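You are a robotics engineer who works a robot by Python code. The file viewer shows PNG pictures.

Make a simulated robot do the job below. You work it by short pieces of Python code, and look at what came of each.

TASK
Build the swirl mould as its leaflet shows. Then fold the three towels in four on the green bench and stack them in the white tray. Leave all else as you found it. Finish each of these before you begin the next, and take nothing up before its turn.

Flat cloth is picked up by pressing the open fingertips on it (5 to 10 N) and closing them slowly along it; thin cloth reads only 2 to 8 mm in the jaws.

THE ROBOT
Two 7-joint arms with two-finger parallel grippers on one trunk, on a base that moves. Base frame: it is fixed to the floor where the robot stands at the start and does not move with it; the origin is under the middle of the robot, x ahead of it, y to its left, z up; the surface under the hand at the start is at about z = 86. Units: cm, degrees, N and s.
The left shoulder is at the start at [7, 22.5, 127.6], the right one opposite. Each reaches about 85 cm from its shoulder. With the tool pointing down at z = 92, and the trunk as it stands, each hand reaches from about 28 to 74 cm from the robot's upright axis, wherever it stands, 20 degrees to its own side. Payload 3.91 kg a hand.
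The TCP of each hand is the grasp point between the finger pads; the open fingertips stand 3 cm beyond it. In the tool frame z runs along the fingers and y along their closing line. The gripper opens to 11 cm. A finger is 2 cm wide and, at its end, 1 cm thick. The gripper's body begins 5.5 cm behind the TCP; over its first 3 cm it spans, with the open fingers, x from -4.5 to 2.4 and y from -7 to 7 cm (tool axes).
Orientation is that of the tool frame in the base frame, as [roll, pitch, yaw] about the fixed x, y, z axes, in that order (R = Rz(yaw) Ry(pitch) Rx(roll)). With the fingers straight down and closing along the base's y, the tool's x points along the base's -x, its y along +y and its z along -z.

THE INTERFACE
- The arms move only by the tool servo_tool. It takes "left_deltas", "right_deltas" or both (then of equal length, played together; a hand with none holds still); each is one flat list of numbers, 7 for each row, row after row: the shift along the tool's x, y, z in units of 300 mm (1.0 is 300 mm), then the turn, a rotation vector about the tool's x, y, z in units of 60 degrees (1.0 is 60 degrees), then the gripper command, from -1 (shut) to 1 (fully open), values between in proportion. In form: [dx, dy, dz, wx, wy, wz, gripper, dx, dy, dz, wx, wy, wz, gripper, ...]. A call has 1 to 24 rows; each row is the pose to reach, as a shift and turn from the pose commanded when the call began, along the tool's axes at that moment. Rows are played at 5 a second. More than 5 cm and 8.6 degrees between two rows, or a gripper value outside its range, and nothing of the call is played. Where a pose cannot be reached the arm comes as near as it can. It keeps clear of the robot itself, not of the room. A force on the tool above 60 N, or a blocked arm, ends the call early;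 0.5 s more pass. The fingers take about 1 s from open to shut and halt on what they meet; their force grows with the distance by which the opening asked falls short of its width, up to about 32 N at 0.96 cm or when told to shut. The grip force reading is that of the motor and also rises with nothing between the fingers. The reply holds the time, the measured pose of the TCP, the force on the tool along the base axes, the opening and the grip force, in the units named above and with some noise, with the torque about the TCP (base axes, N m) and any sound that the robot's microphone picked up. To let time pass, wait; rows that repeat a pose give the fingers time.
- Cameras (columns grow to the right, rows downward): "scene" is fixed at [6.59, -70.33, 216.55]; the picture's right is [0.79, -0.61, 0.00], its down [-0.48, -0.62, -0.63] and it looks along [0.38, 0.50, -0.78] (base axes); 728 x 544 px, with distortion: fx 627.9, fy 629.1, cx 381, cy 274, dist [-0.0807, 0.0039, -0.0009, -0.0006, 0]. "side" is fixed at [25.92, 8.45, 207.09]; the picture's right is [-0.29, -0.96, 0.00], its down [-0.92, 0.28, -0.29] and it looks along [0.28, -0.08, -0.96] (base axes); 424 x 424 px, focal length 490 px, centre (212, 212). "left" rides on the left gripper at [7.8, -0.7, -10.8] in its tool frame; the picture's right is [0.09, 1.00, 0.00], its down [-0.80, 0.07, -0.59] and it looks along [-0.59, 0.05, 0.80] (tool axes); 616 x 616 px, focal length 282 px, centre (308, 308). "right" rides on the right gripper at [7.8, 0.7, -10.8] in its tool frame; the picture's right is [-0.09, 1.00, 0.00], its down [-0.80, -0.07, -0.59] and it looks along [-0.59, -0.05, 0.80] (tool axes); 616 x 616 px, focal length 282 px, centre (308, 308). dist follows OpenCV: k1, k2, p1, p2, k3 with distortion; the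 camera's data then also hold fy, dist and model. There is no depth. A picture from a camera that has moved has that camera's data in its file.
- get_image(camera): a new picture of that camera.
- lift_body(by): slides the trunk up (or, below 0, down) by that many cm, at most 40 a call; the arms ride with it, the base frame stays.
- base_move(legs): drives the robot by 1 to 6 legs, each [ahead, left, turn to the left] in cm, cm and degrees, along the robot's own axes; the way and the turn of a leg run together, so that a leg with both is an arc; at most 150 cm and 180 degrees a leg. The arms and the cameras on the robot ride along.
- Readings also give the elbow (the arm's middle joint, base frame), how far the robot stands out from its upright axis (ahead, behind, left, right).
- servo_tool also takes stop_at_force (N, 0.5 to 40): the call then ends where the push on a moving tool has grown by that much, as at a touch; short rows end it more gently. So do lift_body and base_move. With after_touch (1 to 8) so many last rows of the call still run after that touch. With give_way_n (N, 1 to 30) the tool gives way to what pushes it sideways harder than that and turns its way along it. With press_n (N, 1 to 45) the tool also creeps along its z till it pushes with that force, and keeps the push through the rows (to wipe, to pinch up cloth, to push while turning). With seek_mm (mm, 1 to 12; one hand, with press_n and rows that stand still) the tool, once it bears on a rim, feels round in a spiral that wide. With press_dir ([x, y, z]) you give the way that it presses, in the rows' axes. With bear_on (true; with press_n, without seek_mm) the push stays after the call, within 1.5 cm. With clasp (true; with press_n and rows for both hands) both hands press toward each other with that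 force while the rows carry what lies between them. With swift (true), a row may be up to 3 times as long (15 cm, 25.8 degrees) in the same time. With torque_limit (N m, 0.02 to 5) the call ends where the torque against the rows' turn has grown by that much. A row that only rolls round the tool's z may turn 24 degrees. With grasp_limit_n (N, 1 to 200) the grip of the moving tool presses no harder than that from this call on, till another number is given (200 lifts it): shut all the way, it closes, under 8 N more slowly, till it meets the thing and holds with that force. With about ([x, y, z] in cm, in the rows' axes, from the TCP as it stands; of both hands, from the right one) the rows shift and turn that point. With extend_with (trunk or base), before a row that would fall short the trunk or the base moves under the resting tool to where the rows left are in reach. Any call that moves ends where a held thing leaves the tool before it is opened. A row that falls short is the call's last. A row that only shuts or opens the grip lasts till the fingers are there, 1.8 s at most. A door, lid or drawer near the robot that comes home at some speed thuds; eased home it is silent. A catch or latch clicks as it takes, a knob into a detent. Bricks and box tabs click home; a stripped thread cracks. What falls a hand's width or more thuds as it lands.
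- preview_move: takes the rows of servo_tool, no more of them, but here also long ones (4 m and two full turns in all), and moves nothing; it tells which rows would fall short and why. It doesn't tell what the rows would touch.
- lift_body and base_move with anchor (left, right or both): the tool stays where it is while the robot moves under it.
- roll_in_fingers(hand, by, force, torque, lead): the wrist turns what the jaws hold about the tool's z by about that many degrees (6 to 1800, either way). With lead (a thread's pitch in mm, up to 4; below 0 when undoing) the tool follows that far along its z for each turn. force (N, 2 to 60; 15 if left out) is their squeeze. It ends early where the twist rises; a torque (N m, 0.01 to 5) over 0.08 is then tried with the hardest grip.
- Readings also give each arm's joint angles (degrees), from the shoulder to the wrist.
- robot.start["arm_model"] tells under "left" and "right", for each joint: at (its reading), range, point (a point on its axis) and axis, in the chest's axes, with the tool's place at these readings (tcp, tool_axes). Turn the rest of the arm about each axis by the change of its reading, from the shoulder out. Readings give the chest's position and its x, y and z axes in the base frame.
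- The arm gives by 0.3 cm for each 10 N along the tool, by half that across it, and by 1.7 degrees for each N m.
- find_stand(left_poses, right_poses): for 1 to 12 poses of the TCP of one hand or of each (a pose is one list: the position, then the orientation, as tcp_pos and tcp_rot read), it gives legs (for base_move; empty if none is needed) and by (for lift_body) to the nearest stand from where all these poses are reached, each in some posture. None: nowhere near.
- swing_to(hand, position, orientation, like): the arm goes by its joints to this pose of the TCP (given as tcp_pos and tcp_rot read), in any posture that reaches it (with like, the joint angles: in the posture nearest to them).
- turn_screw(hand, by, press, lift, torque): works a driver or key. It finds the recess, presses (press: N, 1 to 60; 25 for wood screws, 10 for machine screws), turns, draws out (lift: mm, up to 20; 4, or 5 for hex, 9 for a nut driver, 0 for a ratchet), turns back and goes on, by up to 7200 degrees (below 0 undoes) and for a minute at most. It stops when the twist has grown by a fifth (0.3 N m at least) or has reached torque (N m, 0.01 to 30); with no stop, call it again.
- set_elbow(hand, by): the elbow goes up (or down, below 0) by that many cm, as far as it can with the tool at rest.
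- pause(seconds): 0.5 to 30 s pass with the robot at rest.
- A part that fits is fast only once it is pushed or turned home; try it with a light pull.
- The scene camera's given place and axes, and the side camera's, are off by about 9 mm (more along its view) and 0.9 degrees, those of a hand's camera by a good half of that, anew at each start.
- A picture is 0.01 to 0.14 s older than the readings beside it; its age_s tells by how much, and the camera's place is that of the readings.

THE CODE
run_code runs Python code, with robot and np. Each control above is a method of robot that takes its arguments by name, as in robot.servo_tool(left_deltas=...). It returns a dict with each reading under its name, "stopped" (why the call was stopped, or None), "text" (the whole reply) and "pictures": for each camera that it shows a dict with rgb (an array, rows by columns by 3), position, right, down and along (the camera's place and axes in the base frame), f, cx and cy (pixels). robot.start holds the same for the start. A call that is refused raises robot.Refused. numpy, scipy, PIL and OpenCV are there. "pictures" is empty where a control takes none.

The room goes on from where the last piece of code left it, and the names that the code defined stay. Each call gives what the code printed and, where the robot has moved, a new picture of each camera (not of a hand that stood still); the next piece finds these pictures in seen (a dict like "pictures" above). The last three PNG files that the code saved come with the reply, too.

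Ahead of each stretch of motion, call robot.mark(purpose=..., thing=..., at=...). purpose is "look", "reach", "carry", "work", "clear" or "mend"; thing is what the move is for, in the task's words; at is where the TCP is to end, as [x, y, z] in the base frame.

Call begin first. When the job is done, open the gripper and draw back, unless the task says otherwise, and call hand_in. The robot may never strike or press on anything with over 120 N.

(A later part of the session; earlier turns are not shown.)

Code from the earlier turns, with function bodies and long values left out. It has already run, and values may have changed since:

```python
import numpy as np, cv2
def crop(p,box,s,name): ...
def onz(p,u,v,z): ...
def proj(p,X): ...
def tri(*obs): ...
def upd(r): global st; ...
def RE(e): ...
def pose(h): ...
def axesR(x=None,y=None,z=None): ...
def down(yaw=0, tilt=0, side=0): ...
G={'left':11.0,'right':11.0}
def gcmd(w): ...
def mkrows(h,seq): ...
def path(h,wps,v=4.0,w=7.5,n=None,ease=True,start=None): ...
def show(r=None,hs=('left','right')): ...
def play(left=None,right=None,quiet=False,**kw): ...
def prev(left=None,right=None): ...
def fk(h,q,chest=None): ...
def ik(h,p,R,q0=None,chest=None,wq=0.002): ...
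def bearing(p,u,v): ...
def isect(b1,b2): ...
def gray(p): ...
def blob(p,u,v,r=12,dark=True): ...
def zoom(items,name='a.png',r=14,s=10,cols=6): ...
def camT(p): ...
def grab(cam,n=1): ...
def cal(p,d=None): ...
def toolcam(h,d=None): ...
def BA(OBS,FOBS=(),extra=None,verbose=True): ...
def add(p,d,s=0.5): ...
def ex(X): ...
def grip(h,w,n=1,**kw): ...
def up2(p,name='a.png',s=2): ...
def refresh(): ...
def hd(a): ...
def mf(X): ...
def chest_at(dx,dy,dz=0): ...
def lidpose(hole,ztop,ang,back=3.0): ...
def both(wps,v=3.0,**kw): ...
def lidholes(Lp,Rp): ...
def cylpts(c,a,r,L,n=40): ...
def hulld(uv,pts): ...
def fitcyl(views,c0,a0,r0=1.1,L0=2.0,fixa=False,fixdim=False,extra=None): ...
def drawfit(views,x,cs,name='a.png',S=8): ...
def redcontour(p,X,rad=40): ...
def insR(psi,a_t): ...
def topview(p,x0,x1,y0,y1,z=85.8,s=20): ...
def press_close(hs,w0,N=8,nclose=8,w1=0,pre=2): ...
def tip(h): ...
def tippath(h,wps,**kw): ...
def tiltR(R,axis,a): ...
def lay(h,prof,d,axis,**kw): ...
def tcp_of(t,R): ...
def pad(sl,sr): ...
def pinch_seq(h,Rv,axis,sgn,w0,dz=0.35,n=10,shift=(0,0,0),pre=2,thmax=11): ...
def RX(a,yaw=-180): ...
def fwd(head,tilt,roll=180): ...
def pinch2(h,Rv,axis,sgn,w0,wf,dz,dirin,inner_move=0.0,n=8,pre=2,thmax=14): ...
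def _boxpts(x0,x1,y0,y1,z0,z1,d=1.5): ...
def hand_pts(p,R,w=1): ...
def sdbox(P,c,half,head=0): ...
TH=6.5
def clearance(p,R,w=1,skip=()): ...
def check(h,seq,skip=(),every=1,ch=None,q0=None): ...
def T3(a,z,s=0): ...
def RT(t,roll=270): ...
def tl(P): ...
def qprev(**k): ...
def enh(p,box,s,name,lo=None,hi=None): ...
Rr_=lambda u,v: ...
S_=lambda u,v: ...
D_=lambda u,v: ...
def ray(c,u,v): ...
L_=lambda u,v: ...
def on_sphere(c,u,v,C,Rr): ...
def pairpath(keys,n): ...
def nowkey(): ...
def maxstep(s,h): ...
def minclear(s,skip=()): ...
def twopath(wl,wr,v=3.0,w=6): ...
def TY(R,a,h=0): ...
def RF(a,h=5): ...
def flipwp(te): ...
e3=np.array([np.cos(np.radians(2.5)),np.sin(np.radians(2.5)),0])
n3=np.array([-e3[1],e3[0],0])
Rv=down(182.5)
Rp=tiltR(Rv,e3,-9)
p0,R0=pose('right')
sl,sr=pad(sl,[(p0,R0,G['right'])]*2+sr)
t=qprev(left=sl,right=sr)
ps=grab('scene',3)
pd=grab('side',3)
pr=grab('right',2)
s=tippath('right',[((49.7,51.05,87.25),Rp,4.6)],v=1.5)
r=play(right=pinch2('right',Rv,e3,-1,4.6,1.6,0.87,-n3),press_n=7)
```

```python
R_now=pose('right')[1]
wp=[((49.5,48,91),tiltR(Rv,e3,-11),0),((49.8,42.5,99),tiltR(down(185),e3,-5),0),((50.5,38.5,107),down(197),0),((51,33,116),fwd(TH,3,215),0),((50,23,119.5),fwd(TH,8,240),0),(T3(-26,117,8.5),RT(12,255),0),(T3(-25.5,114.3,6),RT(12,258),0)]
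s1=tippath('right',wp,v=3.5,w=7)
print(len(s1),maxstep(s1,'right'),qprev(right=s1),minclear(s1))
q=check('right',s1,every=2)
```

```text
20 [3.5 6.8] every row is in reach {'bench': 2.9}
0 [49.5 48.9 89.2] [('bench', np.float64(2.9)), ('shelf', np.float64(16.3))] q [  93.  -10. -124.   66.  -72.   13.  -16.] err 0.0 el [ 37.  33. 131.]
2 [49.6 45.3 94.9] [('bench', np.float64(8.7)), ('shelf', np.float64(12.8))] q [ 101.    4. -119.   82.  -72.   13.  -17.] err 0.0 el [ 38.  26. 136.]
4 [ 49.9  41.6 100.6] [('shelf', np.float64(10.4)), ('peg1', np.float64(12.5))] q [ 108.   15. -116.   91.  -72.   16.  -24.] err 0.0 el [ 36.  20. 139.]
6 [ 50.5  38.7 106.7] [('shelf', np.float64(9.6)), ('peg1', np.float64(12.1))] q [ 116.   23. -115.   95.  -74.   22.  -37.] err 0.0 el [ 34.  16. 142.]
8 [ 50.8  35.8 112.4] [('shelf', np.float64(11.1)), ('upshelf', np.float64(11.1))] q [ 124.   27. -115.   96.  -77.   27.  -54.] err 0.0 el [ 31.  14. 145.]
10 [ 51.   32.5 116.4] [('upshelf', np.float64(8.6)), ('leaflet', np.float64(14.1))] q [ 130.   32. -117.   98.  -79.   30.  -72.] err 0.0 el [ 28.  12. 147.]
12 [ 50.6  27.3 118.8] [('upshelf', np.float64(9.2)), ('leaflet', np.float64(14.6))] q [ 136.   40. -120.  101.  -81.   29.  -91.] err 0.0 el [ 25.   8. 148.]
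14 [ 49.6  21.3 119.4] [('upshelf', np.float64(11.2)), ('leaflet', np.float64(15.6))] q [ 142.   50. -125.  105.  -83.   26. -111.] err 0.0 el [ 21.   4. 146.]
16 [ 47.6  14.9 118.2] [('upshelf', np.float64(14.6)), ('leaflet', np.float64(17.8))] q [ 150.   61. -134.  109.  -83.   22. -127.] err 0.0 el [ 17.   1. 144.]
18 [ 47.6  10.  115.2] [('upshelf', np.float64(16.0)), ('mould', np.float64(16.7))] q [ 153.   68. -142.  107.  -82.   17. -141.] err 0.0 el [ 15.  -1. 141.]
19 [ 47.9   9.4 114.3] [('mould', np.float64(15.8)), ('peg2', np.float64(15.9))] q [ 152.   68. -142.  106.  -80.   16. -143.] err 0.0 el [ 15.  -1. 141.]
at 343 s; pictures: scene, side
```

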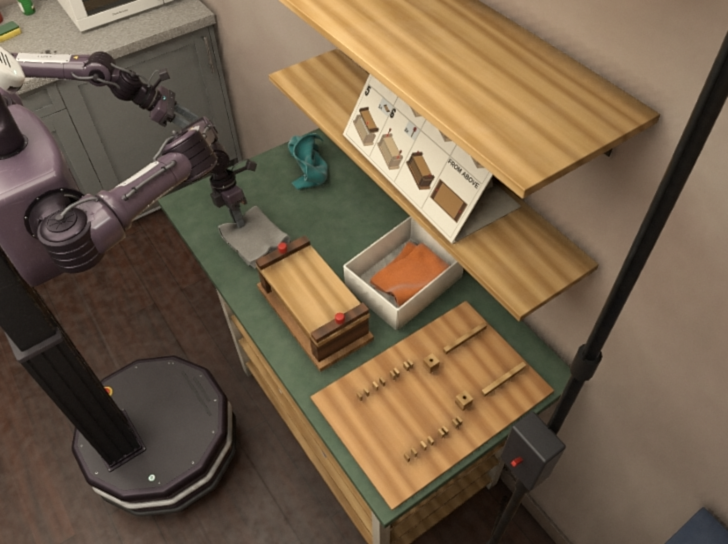

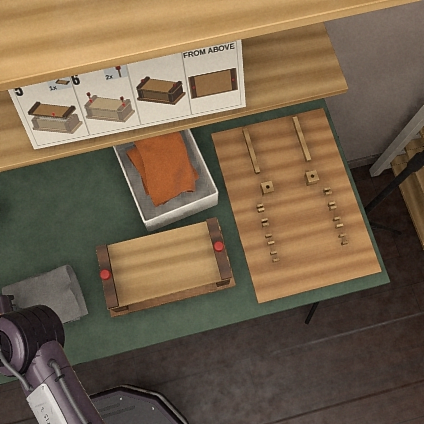

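```python
robot.mark(purpose='carry',thing='grey towel',at=list(np.round(tcp_of(T3(5.5,92.6,-0.5),RT(42)),1)))
r=play(right=s1)
print(tl(tip('right')))
ps=grab('scene',2); pd=grab('side',2)
crop(ps,(200,130,480,350),4,'a.png'); crop(pd,(60,100,260,340),4,'b.png')
```

```text
right p [47.47, 9.17, 116.76] rot [168.3, -2.5, 84.9] F [-1.5, -1.1, -0.3] T [0.12, -0.07, -0.21] w 0.86 gf 31.7 J [149.7, 69.9, -138.2, 107.2, -82.5, 14.6, -143.2] el [15.0, -2.2, 139.8]
  | right joints allow a turn about the tool's z of: [310.0, -30.0]
[-25.3   5.8 113.8]
at 348 s; pictures: scene, right, side, a.png, b.png
```

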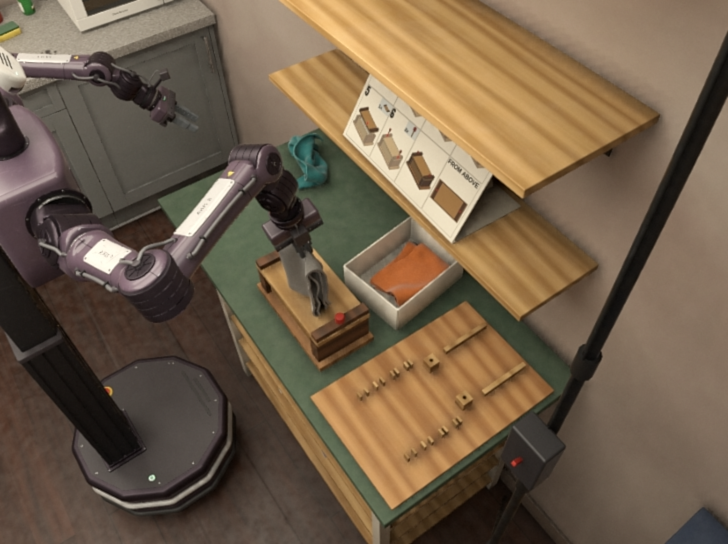

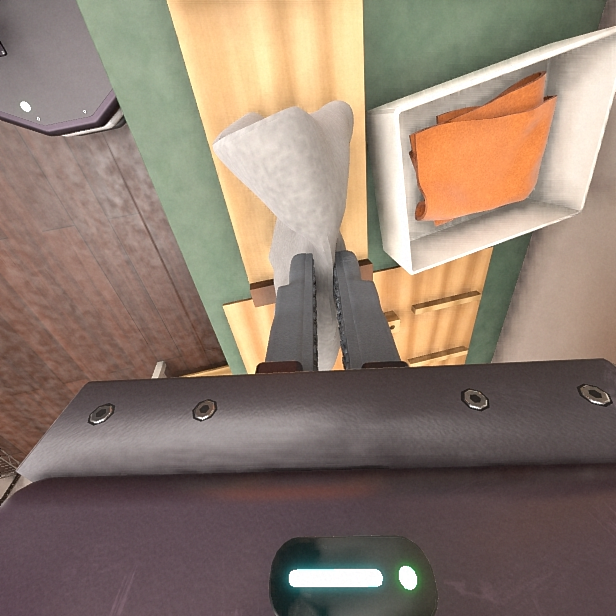

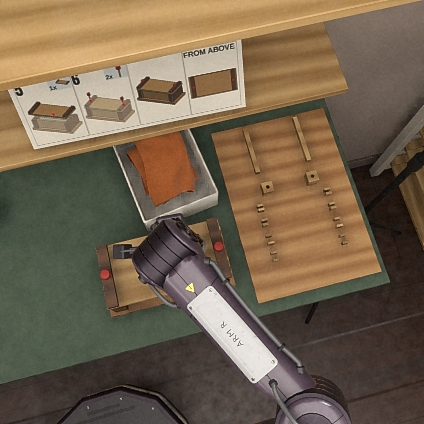

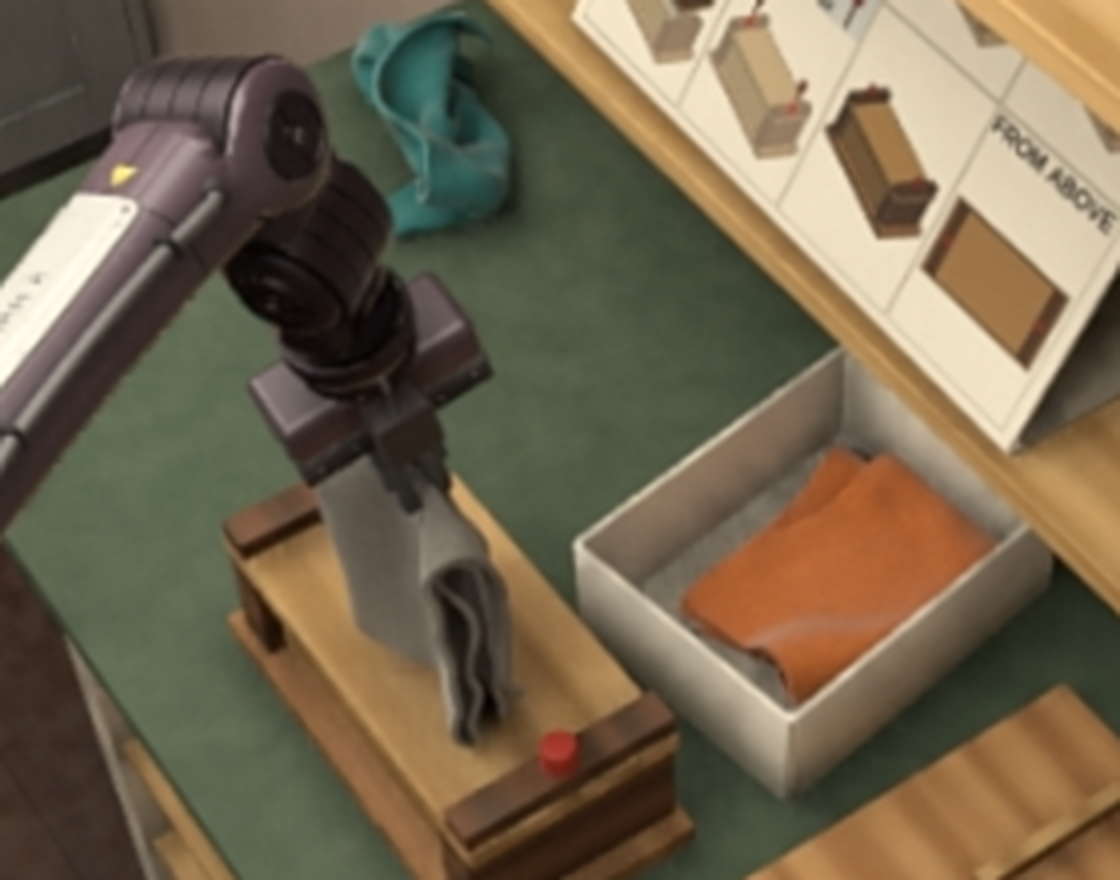

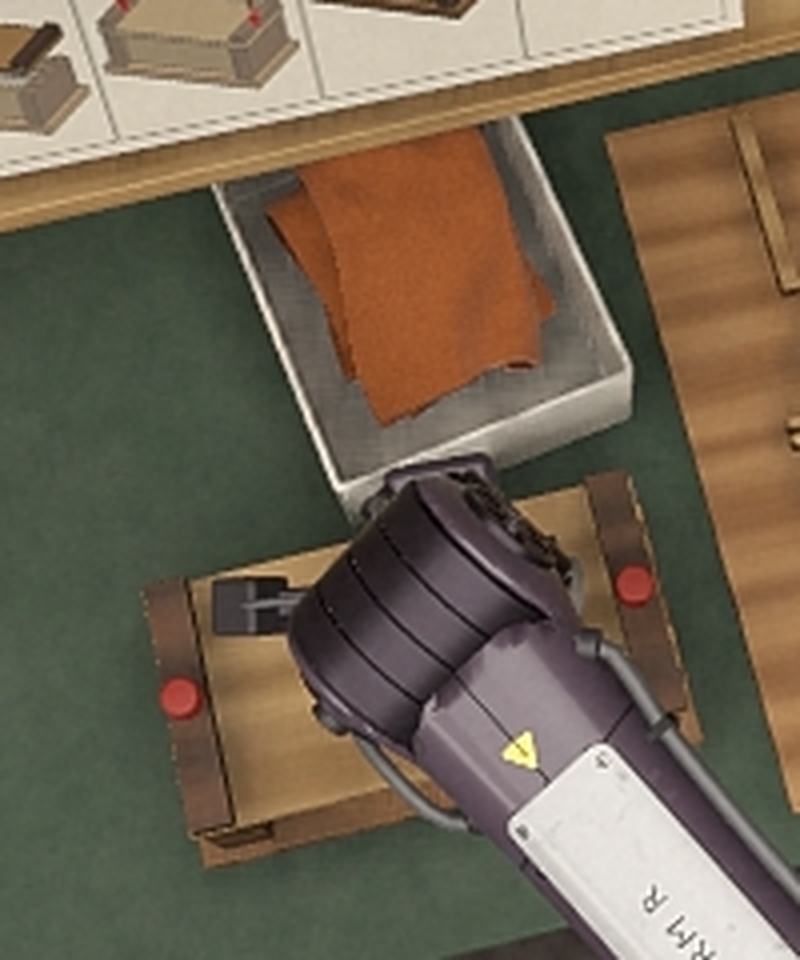

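```python
wp=[(T3(-23.5,112.1,5.4),RT(11,258),0),(T3(-20,109.3,4.4),RT(11,257),0),(T3(-14,104.7,1.9),RT(13,259),0),(T3(-8,100.3,-0.4),RT(17,265),0),(T3(-5,98.2,-0.8),RT(20,269),0),(T3(-2.5,97.1,-0.8),RT(24),0)]
s2=tippath('right',wp,v=2.2,w=5)
t=qprev(right=s2); mc=minclear(s2); print(len(s2),maxstep(s2,'right'),t,mc)
if 'every row' in t and min(mc.values(),default=5)>1.5:
    r=play(right=s2)
    print(tl(tip('right')))
    ps=grab('scene',2); pd=grab('side',2)
    crop(ps,(250,160,480,350),5,'a.png'); crop(pd,(80,100,240,300),4,'b.png')
```

```text
15 [2.2 2.9] every row is in reach {'shelf': 1.2, 'leaflet': 2.7}
at 351 s; pictures: scene, side
```

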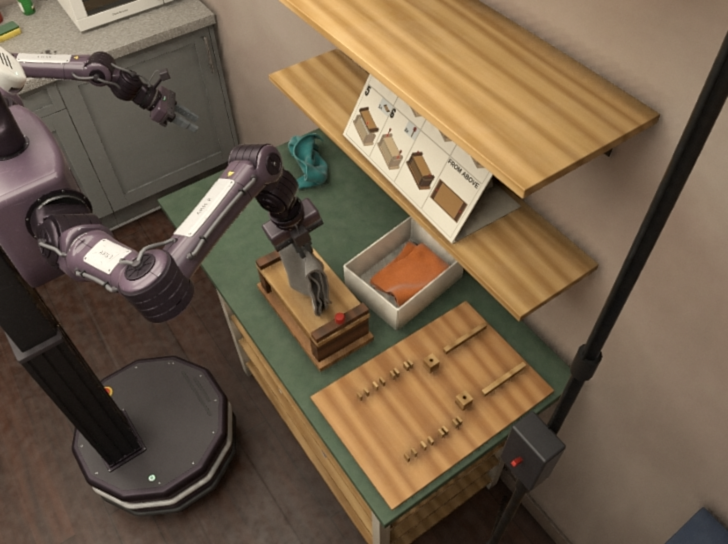

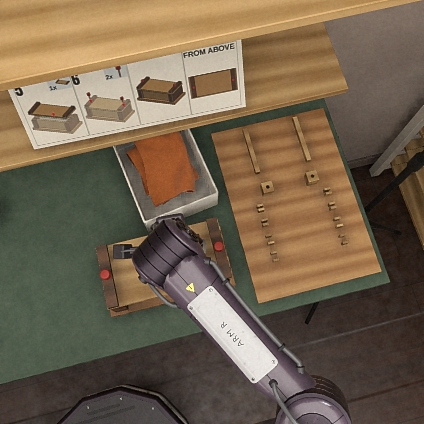

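```python
for a,z in [(-8,100.3),(-5,98.2),(-2.5,97.1),(0,96),(2.5,94.8),(5.5,92.6),(7.3,94.2),(7.3,96.8)]:
    out=[]
    for t in (17,20,24,28,32,36,40,44,48,52):
        c=clearance(tcp_of(T3(a,z,-0.8),RT(t)),RT(t),1 if a<6 else 3.2)
        out.append((t,round(float(min(c['shelf'],c['leaflet'])),1),round(float(min(c['trayN'],c['mould'])),1)))
    print(a,z,out)
```

```text
-8 100.3 [(17, 1.6, 5.3), (20, 2.0, 5.3), (24, 2.9, 5.2), (28, 3.9, 5.2), (32, 4.9, 5.1), (36, 5.8, 4.8), (40, 6.6, 4.0), (44, 7.5, 3.3), (48, 8.1, 2.5), (52, 8.8, 1.7)]
-5 98.2 [(17, 0.5, 5.9), (20, 1.5, 5.7), (24, 2.9, 5.0), (28, 3.5, 4.2), (32, 4.0, 3.5), (36, 4.8, 2.7), (40, 5.7, 1.9), (44, 6.7, 1.2), (48, 7.7, 0.4), (52, 8.6, -0.2)]
-2.5 97.1 [(17, -0.7, 6.4), (20, -0.3, 5.8), (24, 1.2, 5.1), (28, 2.3, 4.4), (32, 3.6, 3.7), (36, 4.8, 3.1), (40, 5.3, 2.5), (44, 6.0, 1.8), (48, 6.9, 1.2), (52, 7.9, 0.5)]
0 96 [(17, -1.6, 7.4), (20, -0.9, 6.9), (24, -0.5, 6.1), (28, 0.9, 5.4), (32, 2.1, 4.6), (36, 3.5, 3.8), (40, 5.0, 3.0), (44, 6.3, 2.3), (48, 7.0, 1.5), (52, 7.7, 0.9)]
2.5 94.8 [(17, -2.9, 7.6), (20, -2.0, 7.0), (24, -0.8, 6.3), (28, -0.4, 5.6), (32, 0.8, 4.9), (36, 2.2, 4.2), (40, 3.8, 3.7), (44, 5.3, 2.9), (48, 6.8, 2.3), (52, 8.2, 1.5)]
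5.5 92.6 [(17, -4.7, 8.7), (20, -3.7, 8.2), (24, -1.5, 7.6), (28, -0.9, 6.9), (32, -0.5, 6.2), (36, 1.2, 5.4), (40, 3.0, 4.5), (44, 4.7, 3.6), (48, 6.4, 2.7), (52, 8.1, 1.6)]
7.3 94.2 [(17, -6.5, 11.0), (20, -5.4, 10.5), (24, -3.3, 9.9), (28, -2.1, 9.3), (32, -0.9, 8.6), (36, -0.6, 7.8), (40, 1.0, 6.9), (44, 2.3, 6.0), (48, 4.0, 5.0), (52, 5.8, 4.0)]
7.3 96.8 [(17, -7.1, 12.5), (20, -6.1, 11.9), (24, -4.1, 11.2), (28, -3.0, 10.5), (32, -1.2, 9.9), (36, -0.7, 9.3), (40, -0.2, 8.6), (44, 0.7, 7.8), (48, 2.1, 6.9), (52, 3.7, 6.0)]
at 351 s; pictures: none, as the robot has not moved
```

```python
wp=[(T3(-23.5,112.1,5.4),RT(11,258),0),(T3(-20,109.3,4.4),RT(12,257),0),(T3(-14,104.7,1.9),RT(16,259),0),(T3(-8,100.3,-0.4),RT(24,265),0),(T3(-5,98.3,-0.8),RT(27.5,269),0),(T3(-2.5,97.2,-0.8),RT(31),0)]
s2=tippath('right',wp,v=2.2,w=5)
t=qprev(right=s2); mc=minclear(s2); print(len(s2),maxstep(s2,'right'),t,mc)
if 'every row' in t and min(mc.values(),default=5)>2:
    r=play(right=s2)
    print(tl(tip('right')))
    ps=grab('scene',2); pd=grab('side',2)
    crop(ps,(250,160,480,350),5,'a.png'); crop(pd,(80,100,240,300),4,'b.png')
```

```text
15 [2.2 3.1] every row is in reach {'shelf': 3.0, 'mould': 3.8}
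right p [69.93, 5.03, 99.86] rot [148.6, -0.1, 96.7] F [-2.7, -1.4, 0.3] T [0.1, -0.28, 0.07] w 0.85 gf 30.7 J [99.0, 49.1, -126.8, 61.8, -33.6, 12.1, -163.3] el [28.7, 3.9, 132.8]
  | right joints allow a turn about the tool's z of: [360.0, -20.0]
[-2.5 -0.8 97.3]
at 354 s; pictures: scene, right, side, a.png, b.png
```

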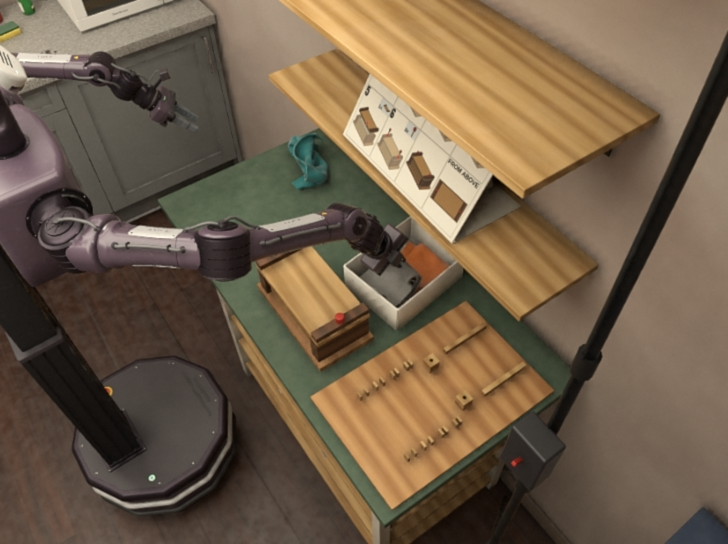

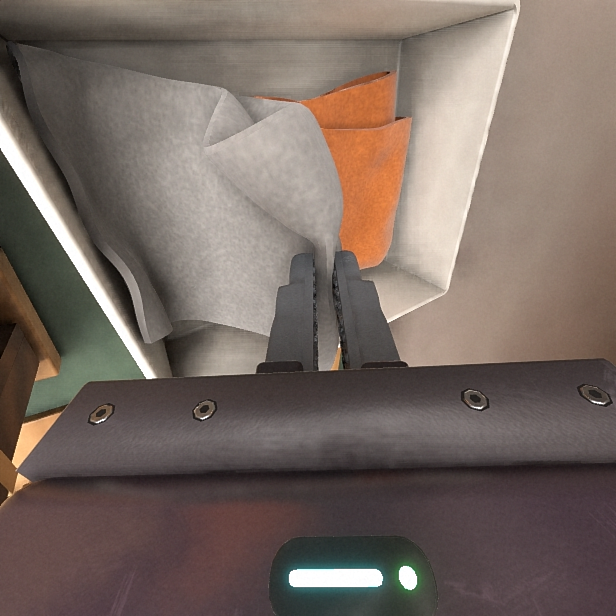

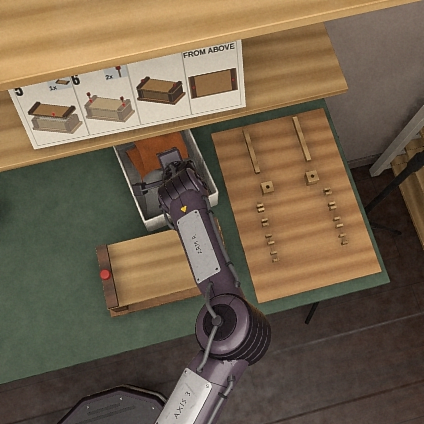

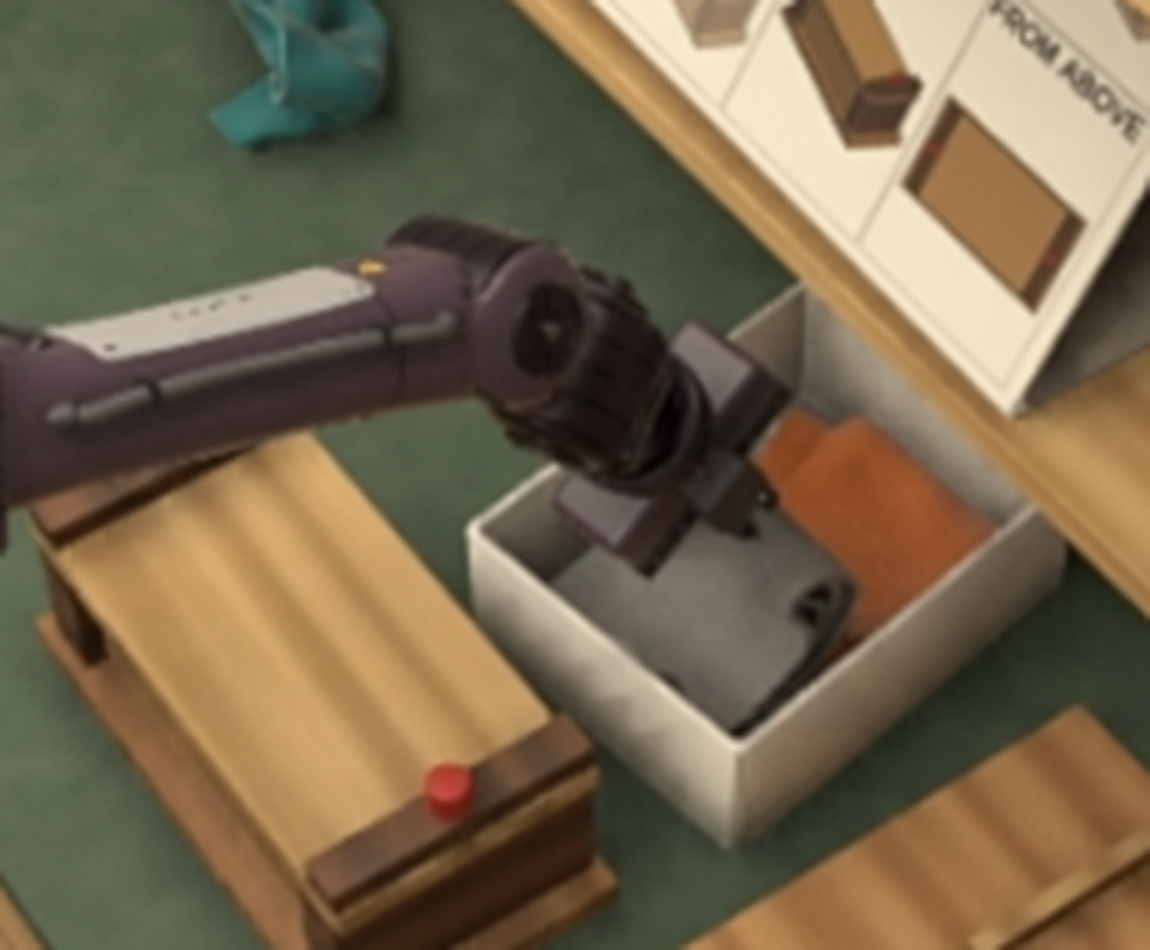

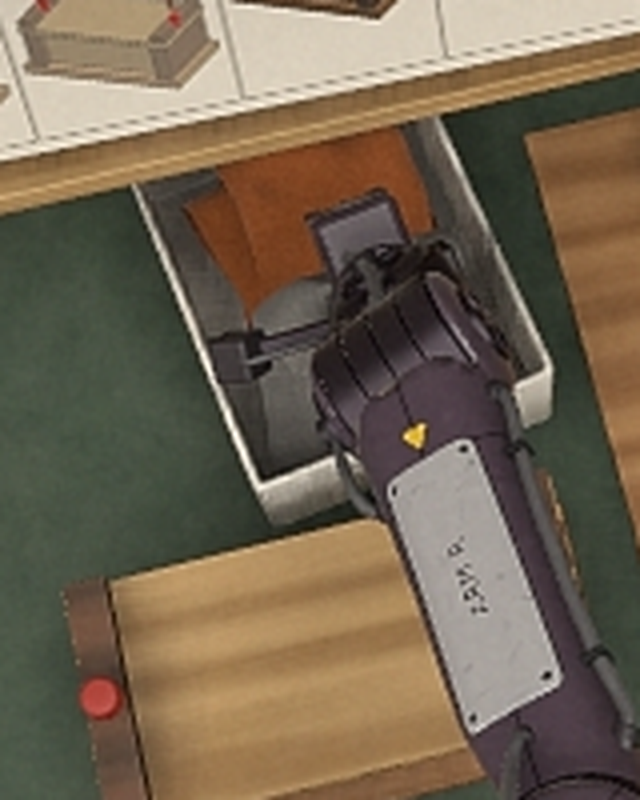

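```python
wp=[(T3(0,96.2,-0.7),RT(35),0),(T3(2.8,94.8,-0.6),RT(39.5),0),(T3(5.3,92.8,-0.5),RT(44),0)]
s3=tippath('right',wp,v=1.6,w=4)
t=qprev(right=s3); mc=minclear(s3); print(len(s3),maxstep(s3,'right'),t,mc)
if 'every row' in t and min(mc.values(),default=5)>2:
    r=play(right=s3)
    print(tl(tip('right')))
    ps=grab('scene',2); pd=grab('side',2)
    crop(ps,(300,180,480,350),6,'a.png'); crop(pd,(80,100,240,300),4,'b.png')
```

```text
8 [1.3 2. ] every row is in reach {'shelf': 3.1, 'mould': 4.1, 'trayN': 3.6, 'trayL': 4.9, 'trayR': 4.0}
right p [77.12, 6.05, 94.96] rot [136.1, 0.1, 96.5] F [-1.6, -0.5, 0.4] T [0.08, 0.18, 0.11] w 0.83 gf 30.5 J [82.0, 37.5, -121.7, 39.9, -14.1, 13.6, -161.6] el [32.4, 8.5, 126.2]
  | right joints allow a turn about the tool's z of: [360.0, -30.0]
[ 5.3 -0.6 92.8]
at 357 s; pictures: scene, right, side, a.png, b.png
```

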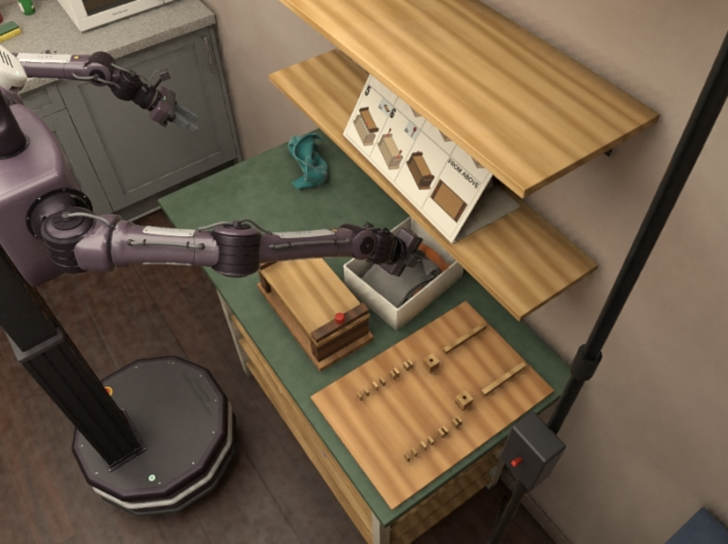

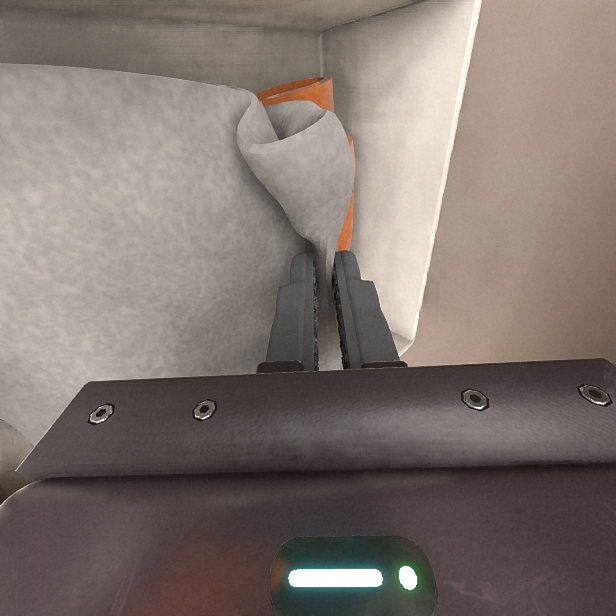

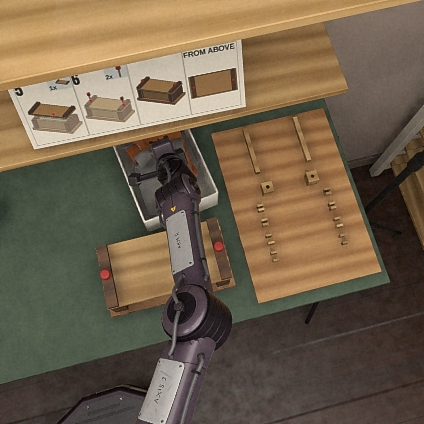

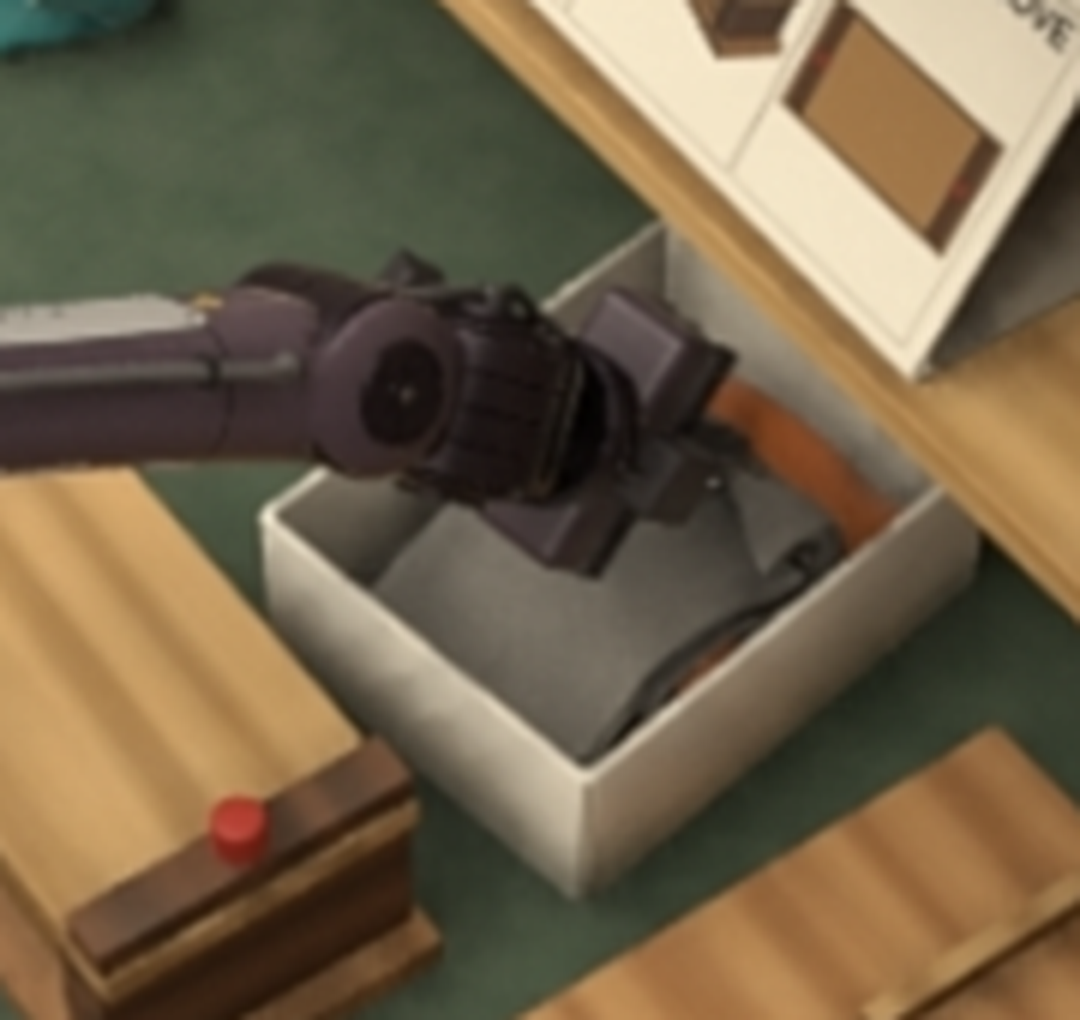

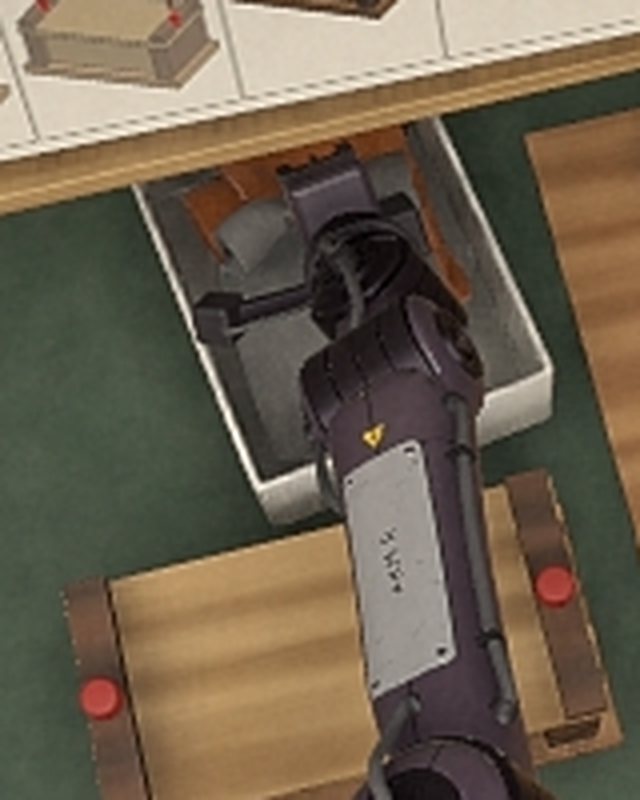

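```python
c=cal(ps); d=cal(pd)
for nm,(u,v) in dict(tailL=(375,590),tailR=(590,755),curlR=(765,570),frontR=(835,535)).items():
    print(nm,[tl(onz(c,300+u/6,180+v/6,z)) for z in (87,89,91,93)])
for nm,(u,v) in dict(tailL=(285,470),curlL=(245,272),frontL=(255,202),frontR=(400,153),edgeL=(243,350)).items():
    print(nm,[tl(onz(d,80+u/4,100+v/4,z)) for z in (87,89,91,93)])
enh(pd,(105,125,225,240),8,'a.png')
enh(ps,(335,210,470,335),8,'b.png')
```

```text
tailL [array([-7.5,  7.9, 87. ]), array([-8.5,  6.8, 89. ]), array([-9.5,  5.6, 91. ]), array([-10.6,   4.4,  93. ])]
tailR [array([-7. , -4.9, 87. ]), array([-8.1, -5.9, 89. ]), array([-9.1, -6.9, 91. ]), array([-10.2,  -7.8,  93. ])]
curlR [array([ 5.6, -3.2, 87. ]), array([ 4.4, -4.2, 89. ]), array([ 3.1, -5.2, 91. ]), array([ 1.9, -6.2, 93. ])]
frontR [array([ 9.3, -4. , 87. ]), array([ 8., -5., 89.]), array([ 6.7, -6. , 91. ]), array([ 5.4, -7. , 93. ])]
tailL [array([-9.2,  7.6, 87. ]), array([-9.8,  7.6, 89. ]), array([-10.4,   7.6,  91. ]), array([-11.1,   7.6,  93. ])]
curlL [array([ 4.6,  5.1, 87. ]), array([ 3.7,  5.2, 89. ]), array([ 2.9,  5.2, 91. ]), array([ 2. ,  5.3, 93. ])]
frontL [array([ 9. ,  2.7, 87. ]), array([ 8.1,  2.8, 89. ]), array([ 7.2,  2.9, 91. ]), array([ 6.2,  3. , 93. ])]
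frontR [array([ 8.6, -7.5, 87. ]), array([ 7.7, -7.2, 89. ]), array([ 6.7, -7. , 91. ]), array([ 5.8, -6.7, 93. ])]
edgeL [array([-0.5,  7.2, 87. ]), array([-1.3,  7.2, 89. ]), array([-2. ,  7.2, 91. ]), array([-2.8,  7.2, 93. ])]
at 357 s; pictures: a.png, b.png
```

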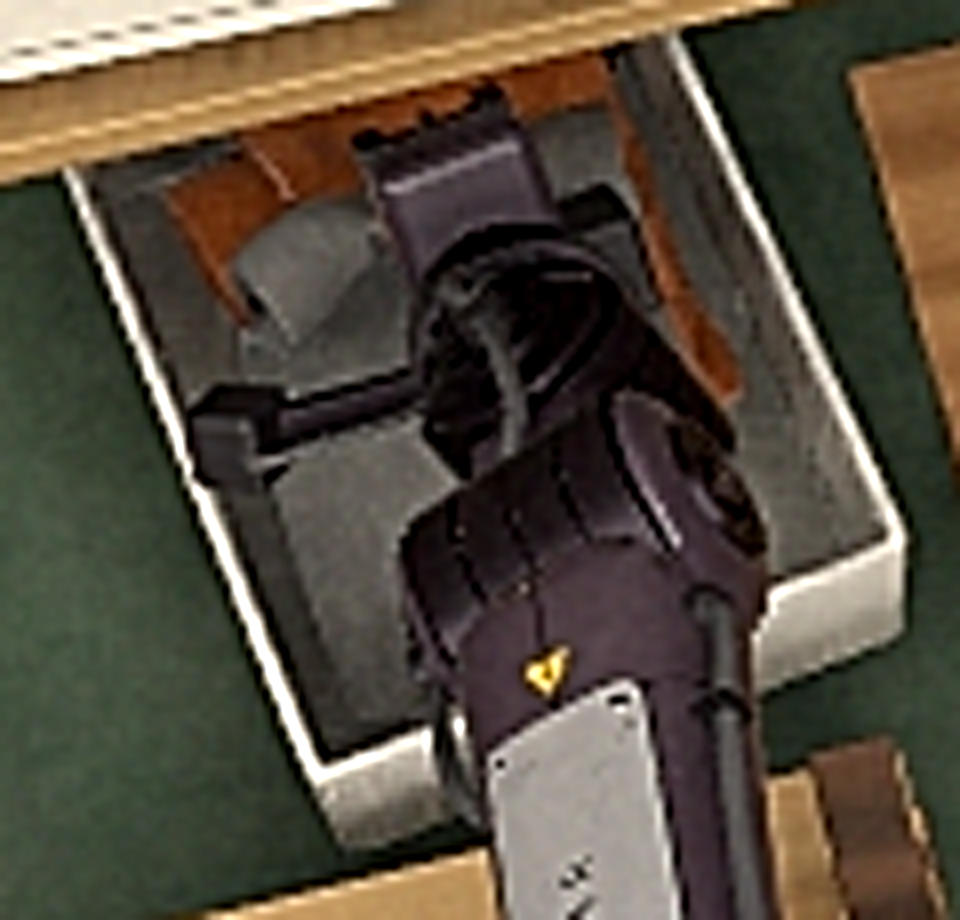

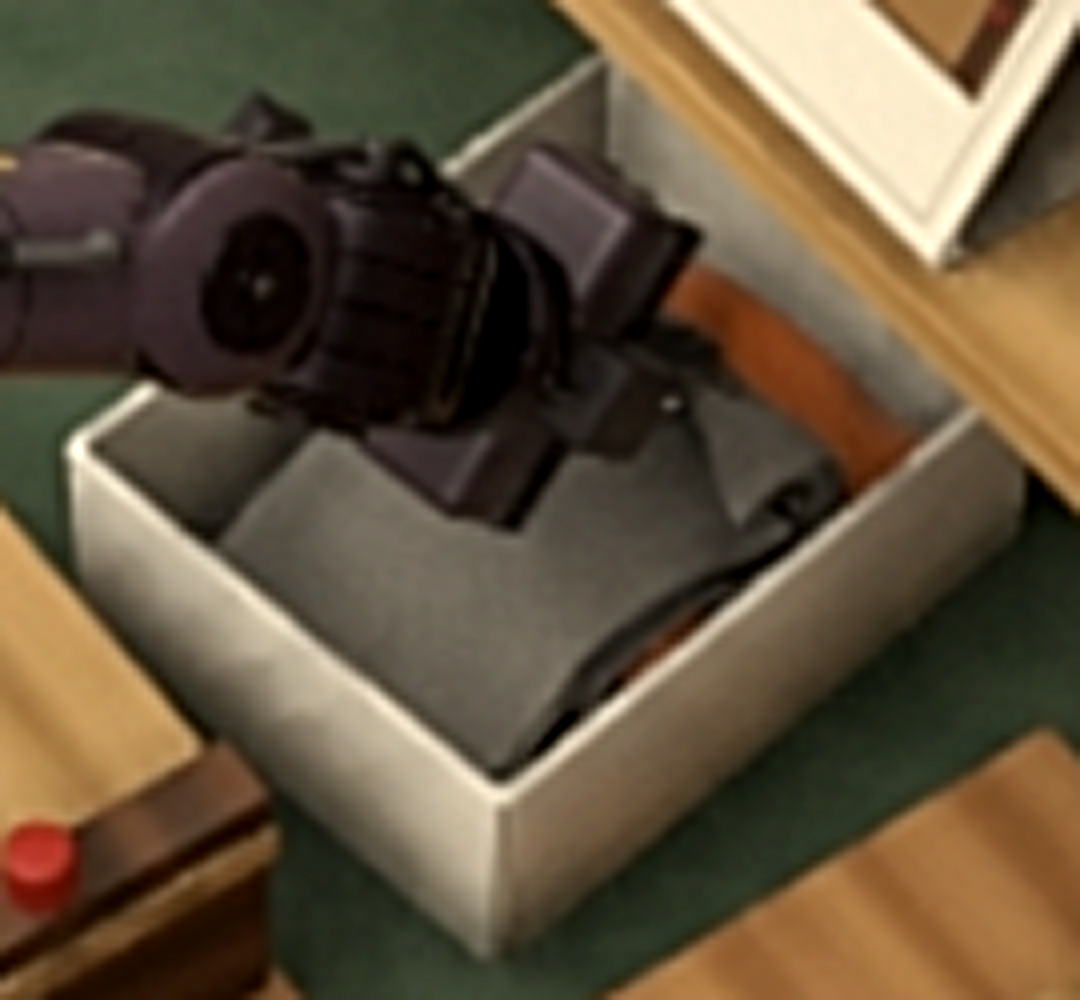

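```python
s4=tippath('right',[(T3(6.6,92.6,-0.5),RT(45),0)],v=1.0,w=4,n=2)
t=qprev(right=s4); mc=minclear(s4); print(t,mc)
assert 'every row' in t and min(mc.values())>2
play(right=s4)
robot.mark(purpose='clear',thing='grey towel',at=list(np.round(tcp_of(T3(-6.5,103.5,3.5),RT(30,262)),1)))
def sq(L): return [(tcp_of(T3(a,z,s),RT(t)),RT(t),w) for a,z,s,t,w in L]
s5=sq([(6.6,92.6,-0.5,45,2.2),(6.8,92.7,-0.5,45,2.6),(7.3,93.1,-0.5,46,3.0),(7.9,93.6,-0.5,47,3.2),(8.4,94.3,-0.5,48.5,3.2),(8.5,95.5,-0.5,51,3.2),(8.0,96.8,-0.5,53,3.2),(6.5,98,-0.3,52,3.2),(4,99,0,49,3.2),(1,99.8,0.5,45,3.2)])
t=qprev(right=s5); mc=minclear(s5); print(t,mc)
assert 'every row' in t and min(mc.values())>1.5
s6=path('right',[(tcp_of(T3(-3,101.5,1.8),RT(38,266)),RT(38,266),3.2),(tcp_of(T3(-7,103.5,3.5),RT(30,262)),RT(30,262),3.2)],start=s5[-1],v=3,w=5)
t=qprev(right=s5+s6); mc=minclear(s6); print(t,mc)
assert 'every row' in t and min(mc.values())>1.5
play(right=s5+s6)
ps=grab('scene',3); pd=grab('side',3); pr=grab('right',2)
enh(pd,(105,125,225,240),8,'a.png')
enh(ps,(335,210,470,335),8,'b.png'); up2(pr,'c.png')
```

```text
every row is in reach {'shelf': 4.4, 'trayN': 3.9, 'trayF': 4.0, 'trayL': 4.5, 'trayR': 3.9}
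right p [78.47, 6.34, 94.69] rot [135.0, 0.0, 96.2] F [-2.8, -1.3, -0.1] T [0.15, -0.1, 0.12] w 0.83 gf 31.2 J [79.6, 33.7, -121.1, 33.2, -12.8, 15.6, -160.8] el [33.3, 10.2, 125.0]
  | right joints allow a turn about the tool's z of: [360.0, -30.0]
every row is in reach {'shelf': 2.8, 'leaflet': 4.7, 'trayN': 4.1, 'trayF': 2.0, 'trayL': 4.5, 'trayR': 4.0, 'wall': 4.8}
every row is in reach {'shelf': 2.1, 'leaflet': 4.1}
right p [65.07, 8.87, 106.12] rot [150.2, -4.1, 89.5] F [-0.7, -0.9, 0.8] T [0.22, -0.02, 0.03] w 3.02 gf 0.0 J [108.8, 59.1, -121.0, 81.9, -47.5, 2.8, -153.5] el [24.2, 0.7, 135.2]
  | right joints allow a turn about the tool's z of: [340.0, -30.0]
at 362 s; pictures: scene, right, side, a.png, b.png, c.png
```

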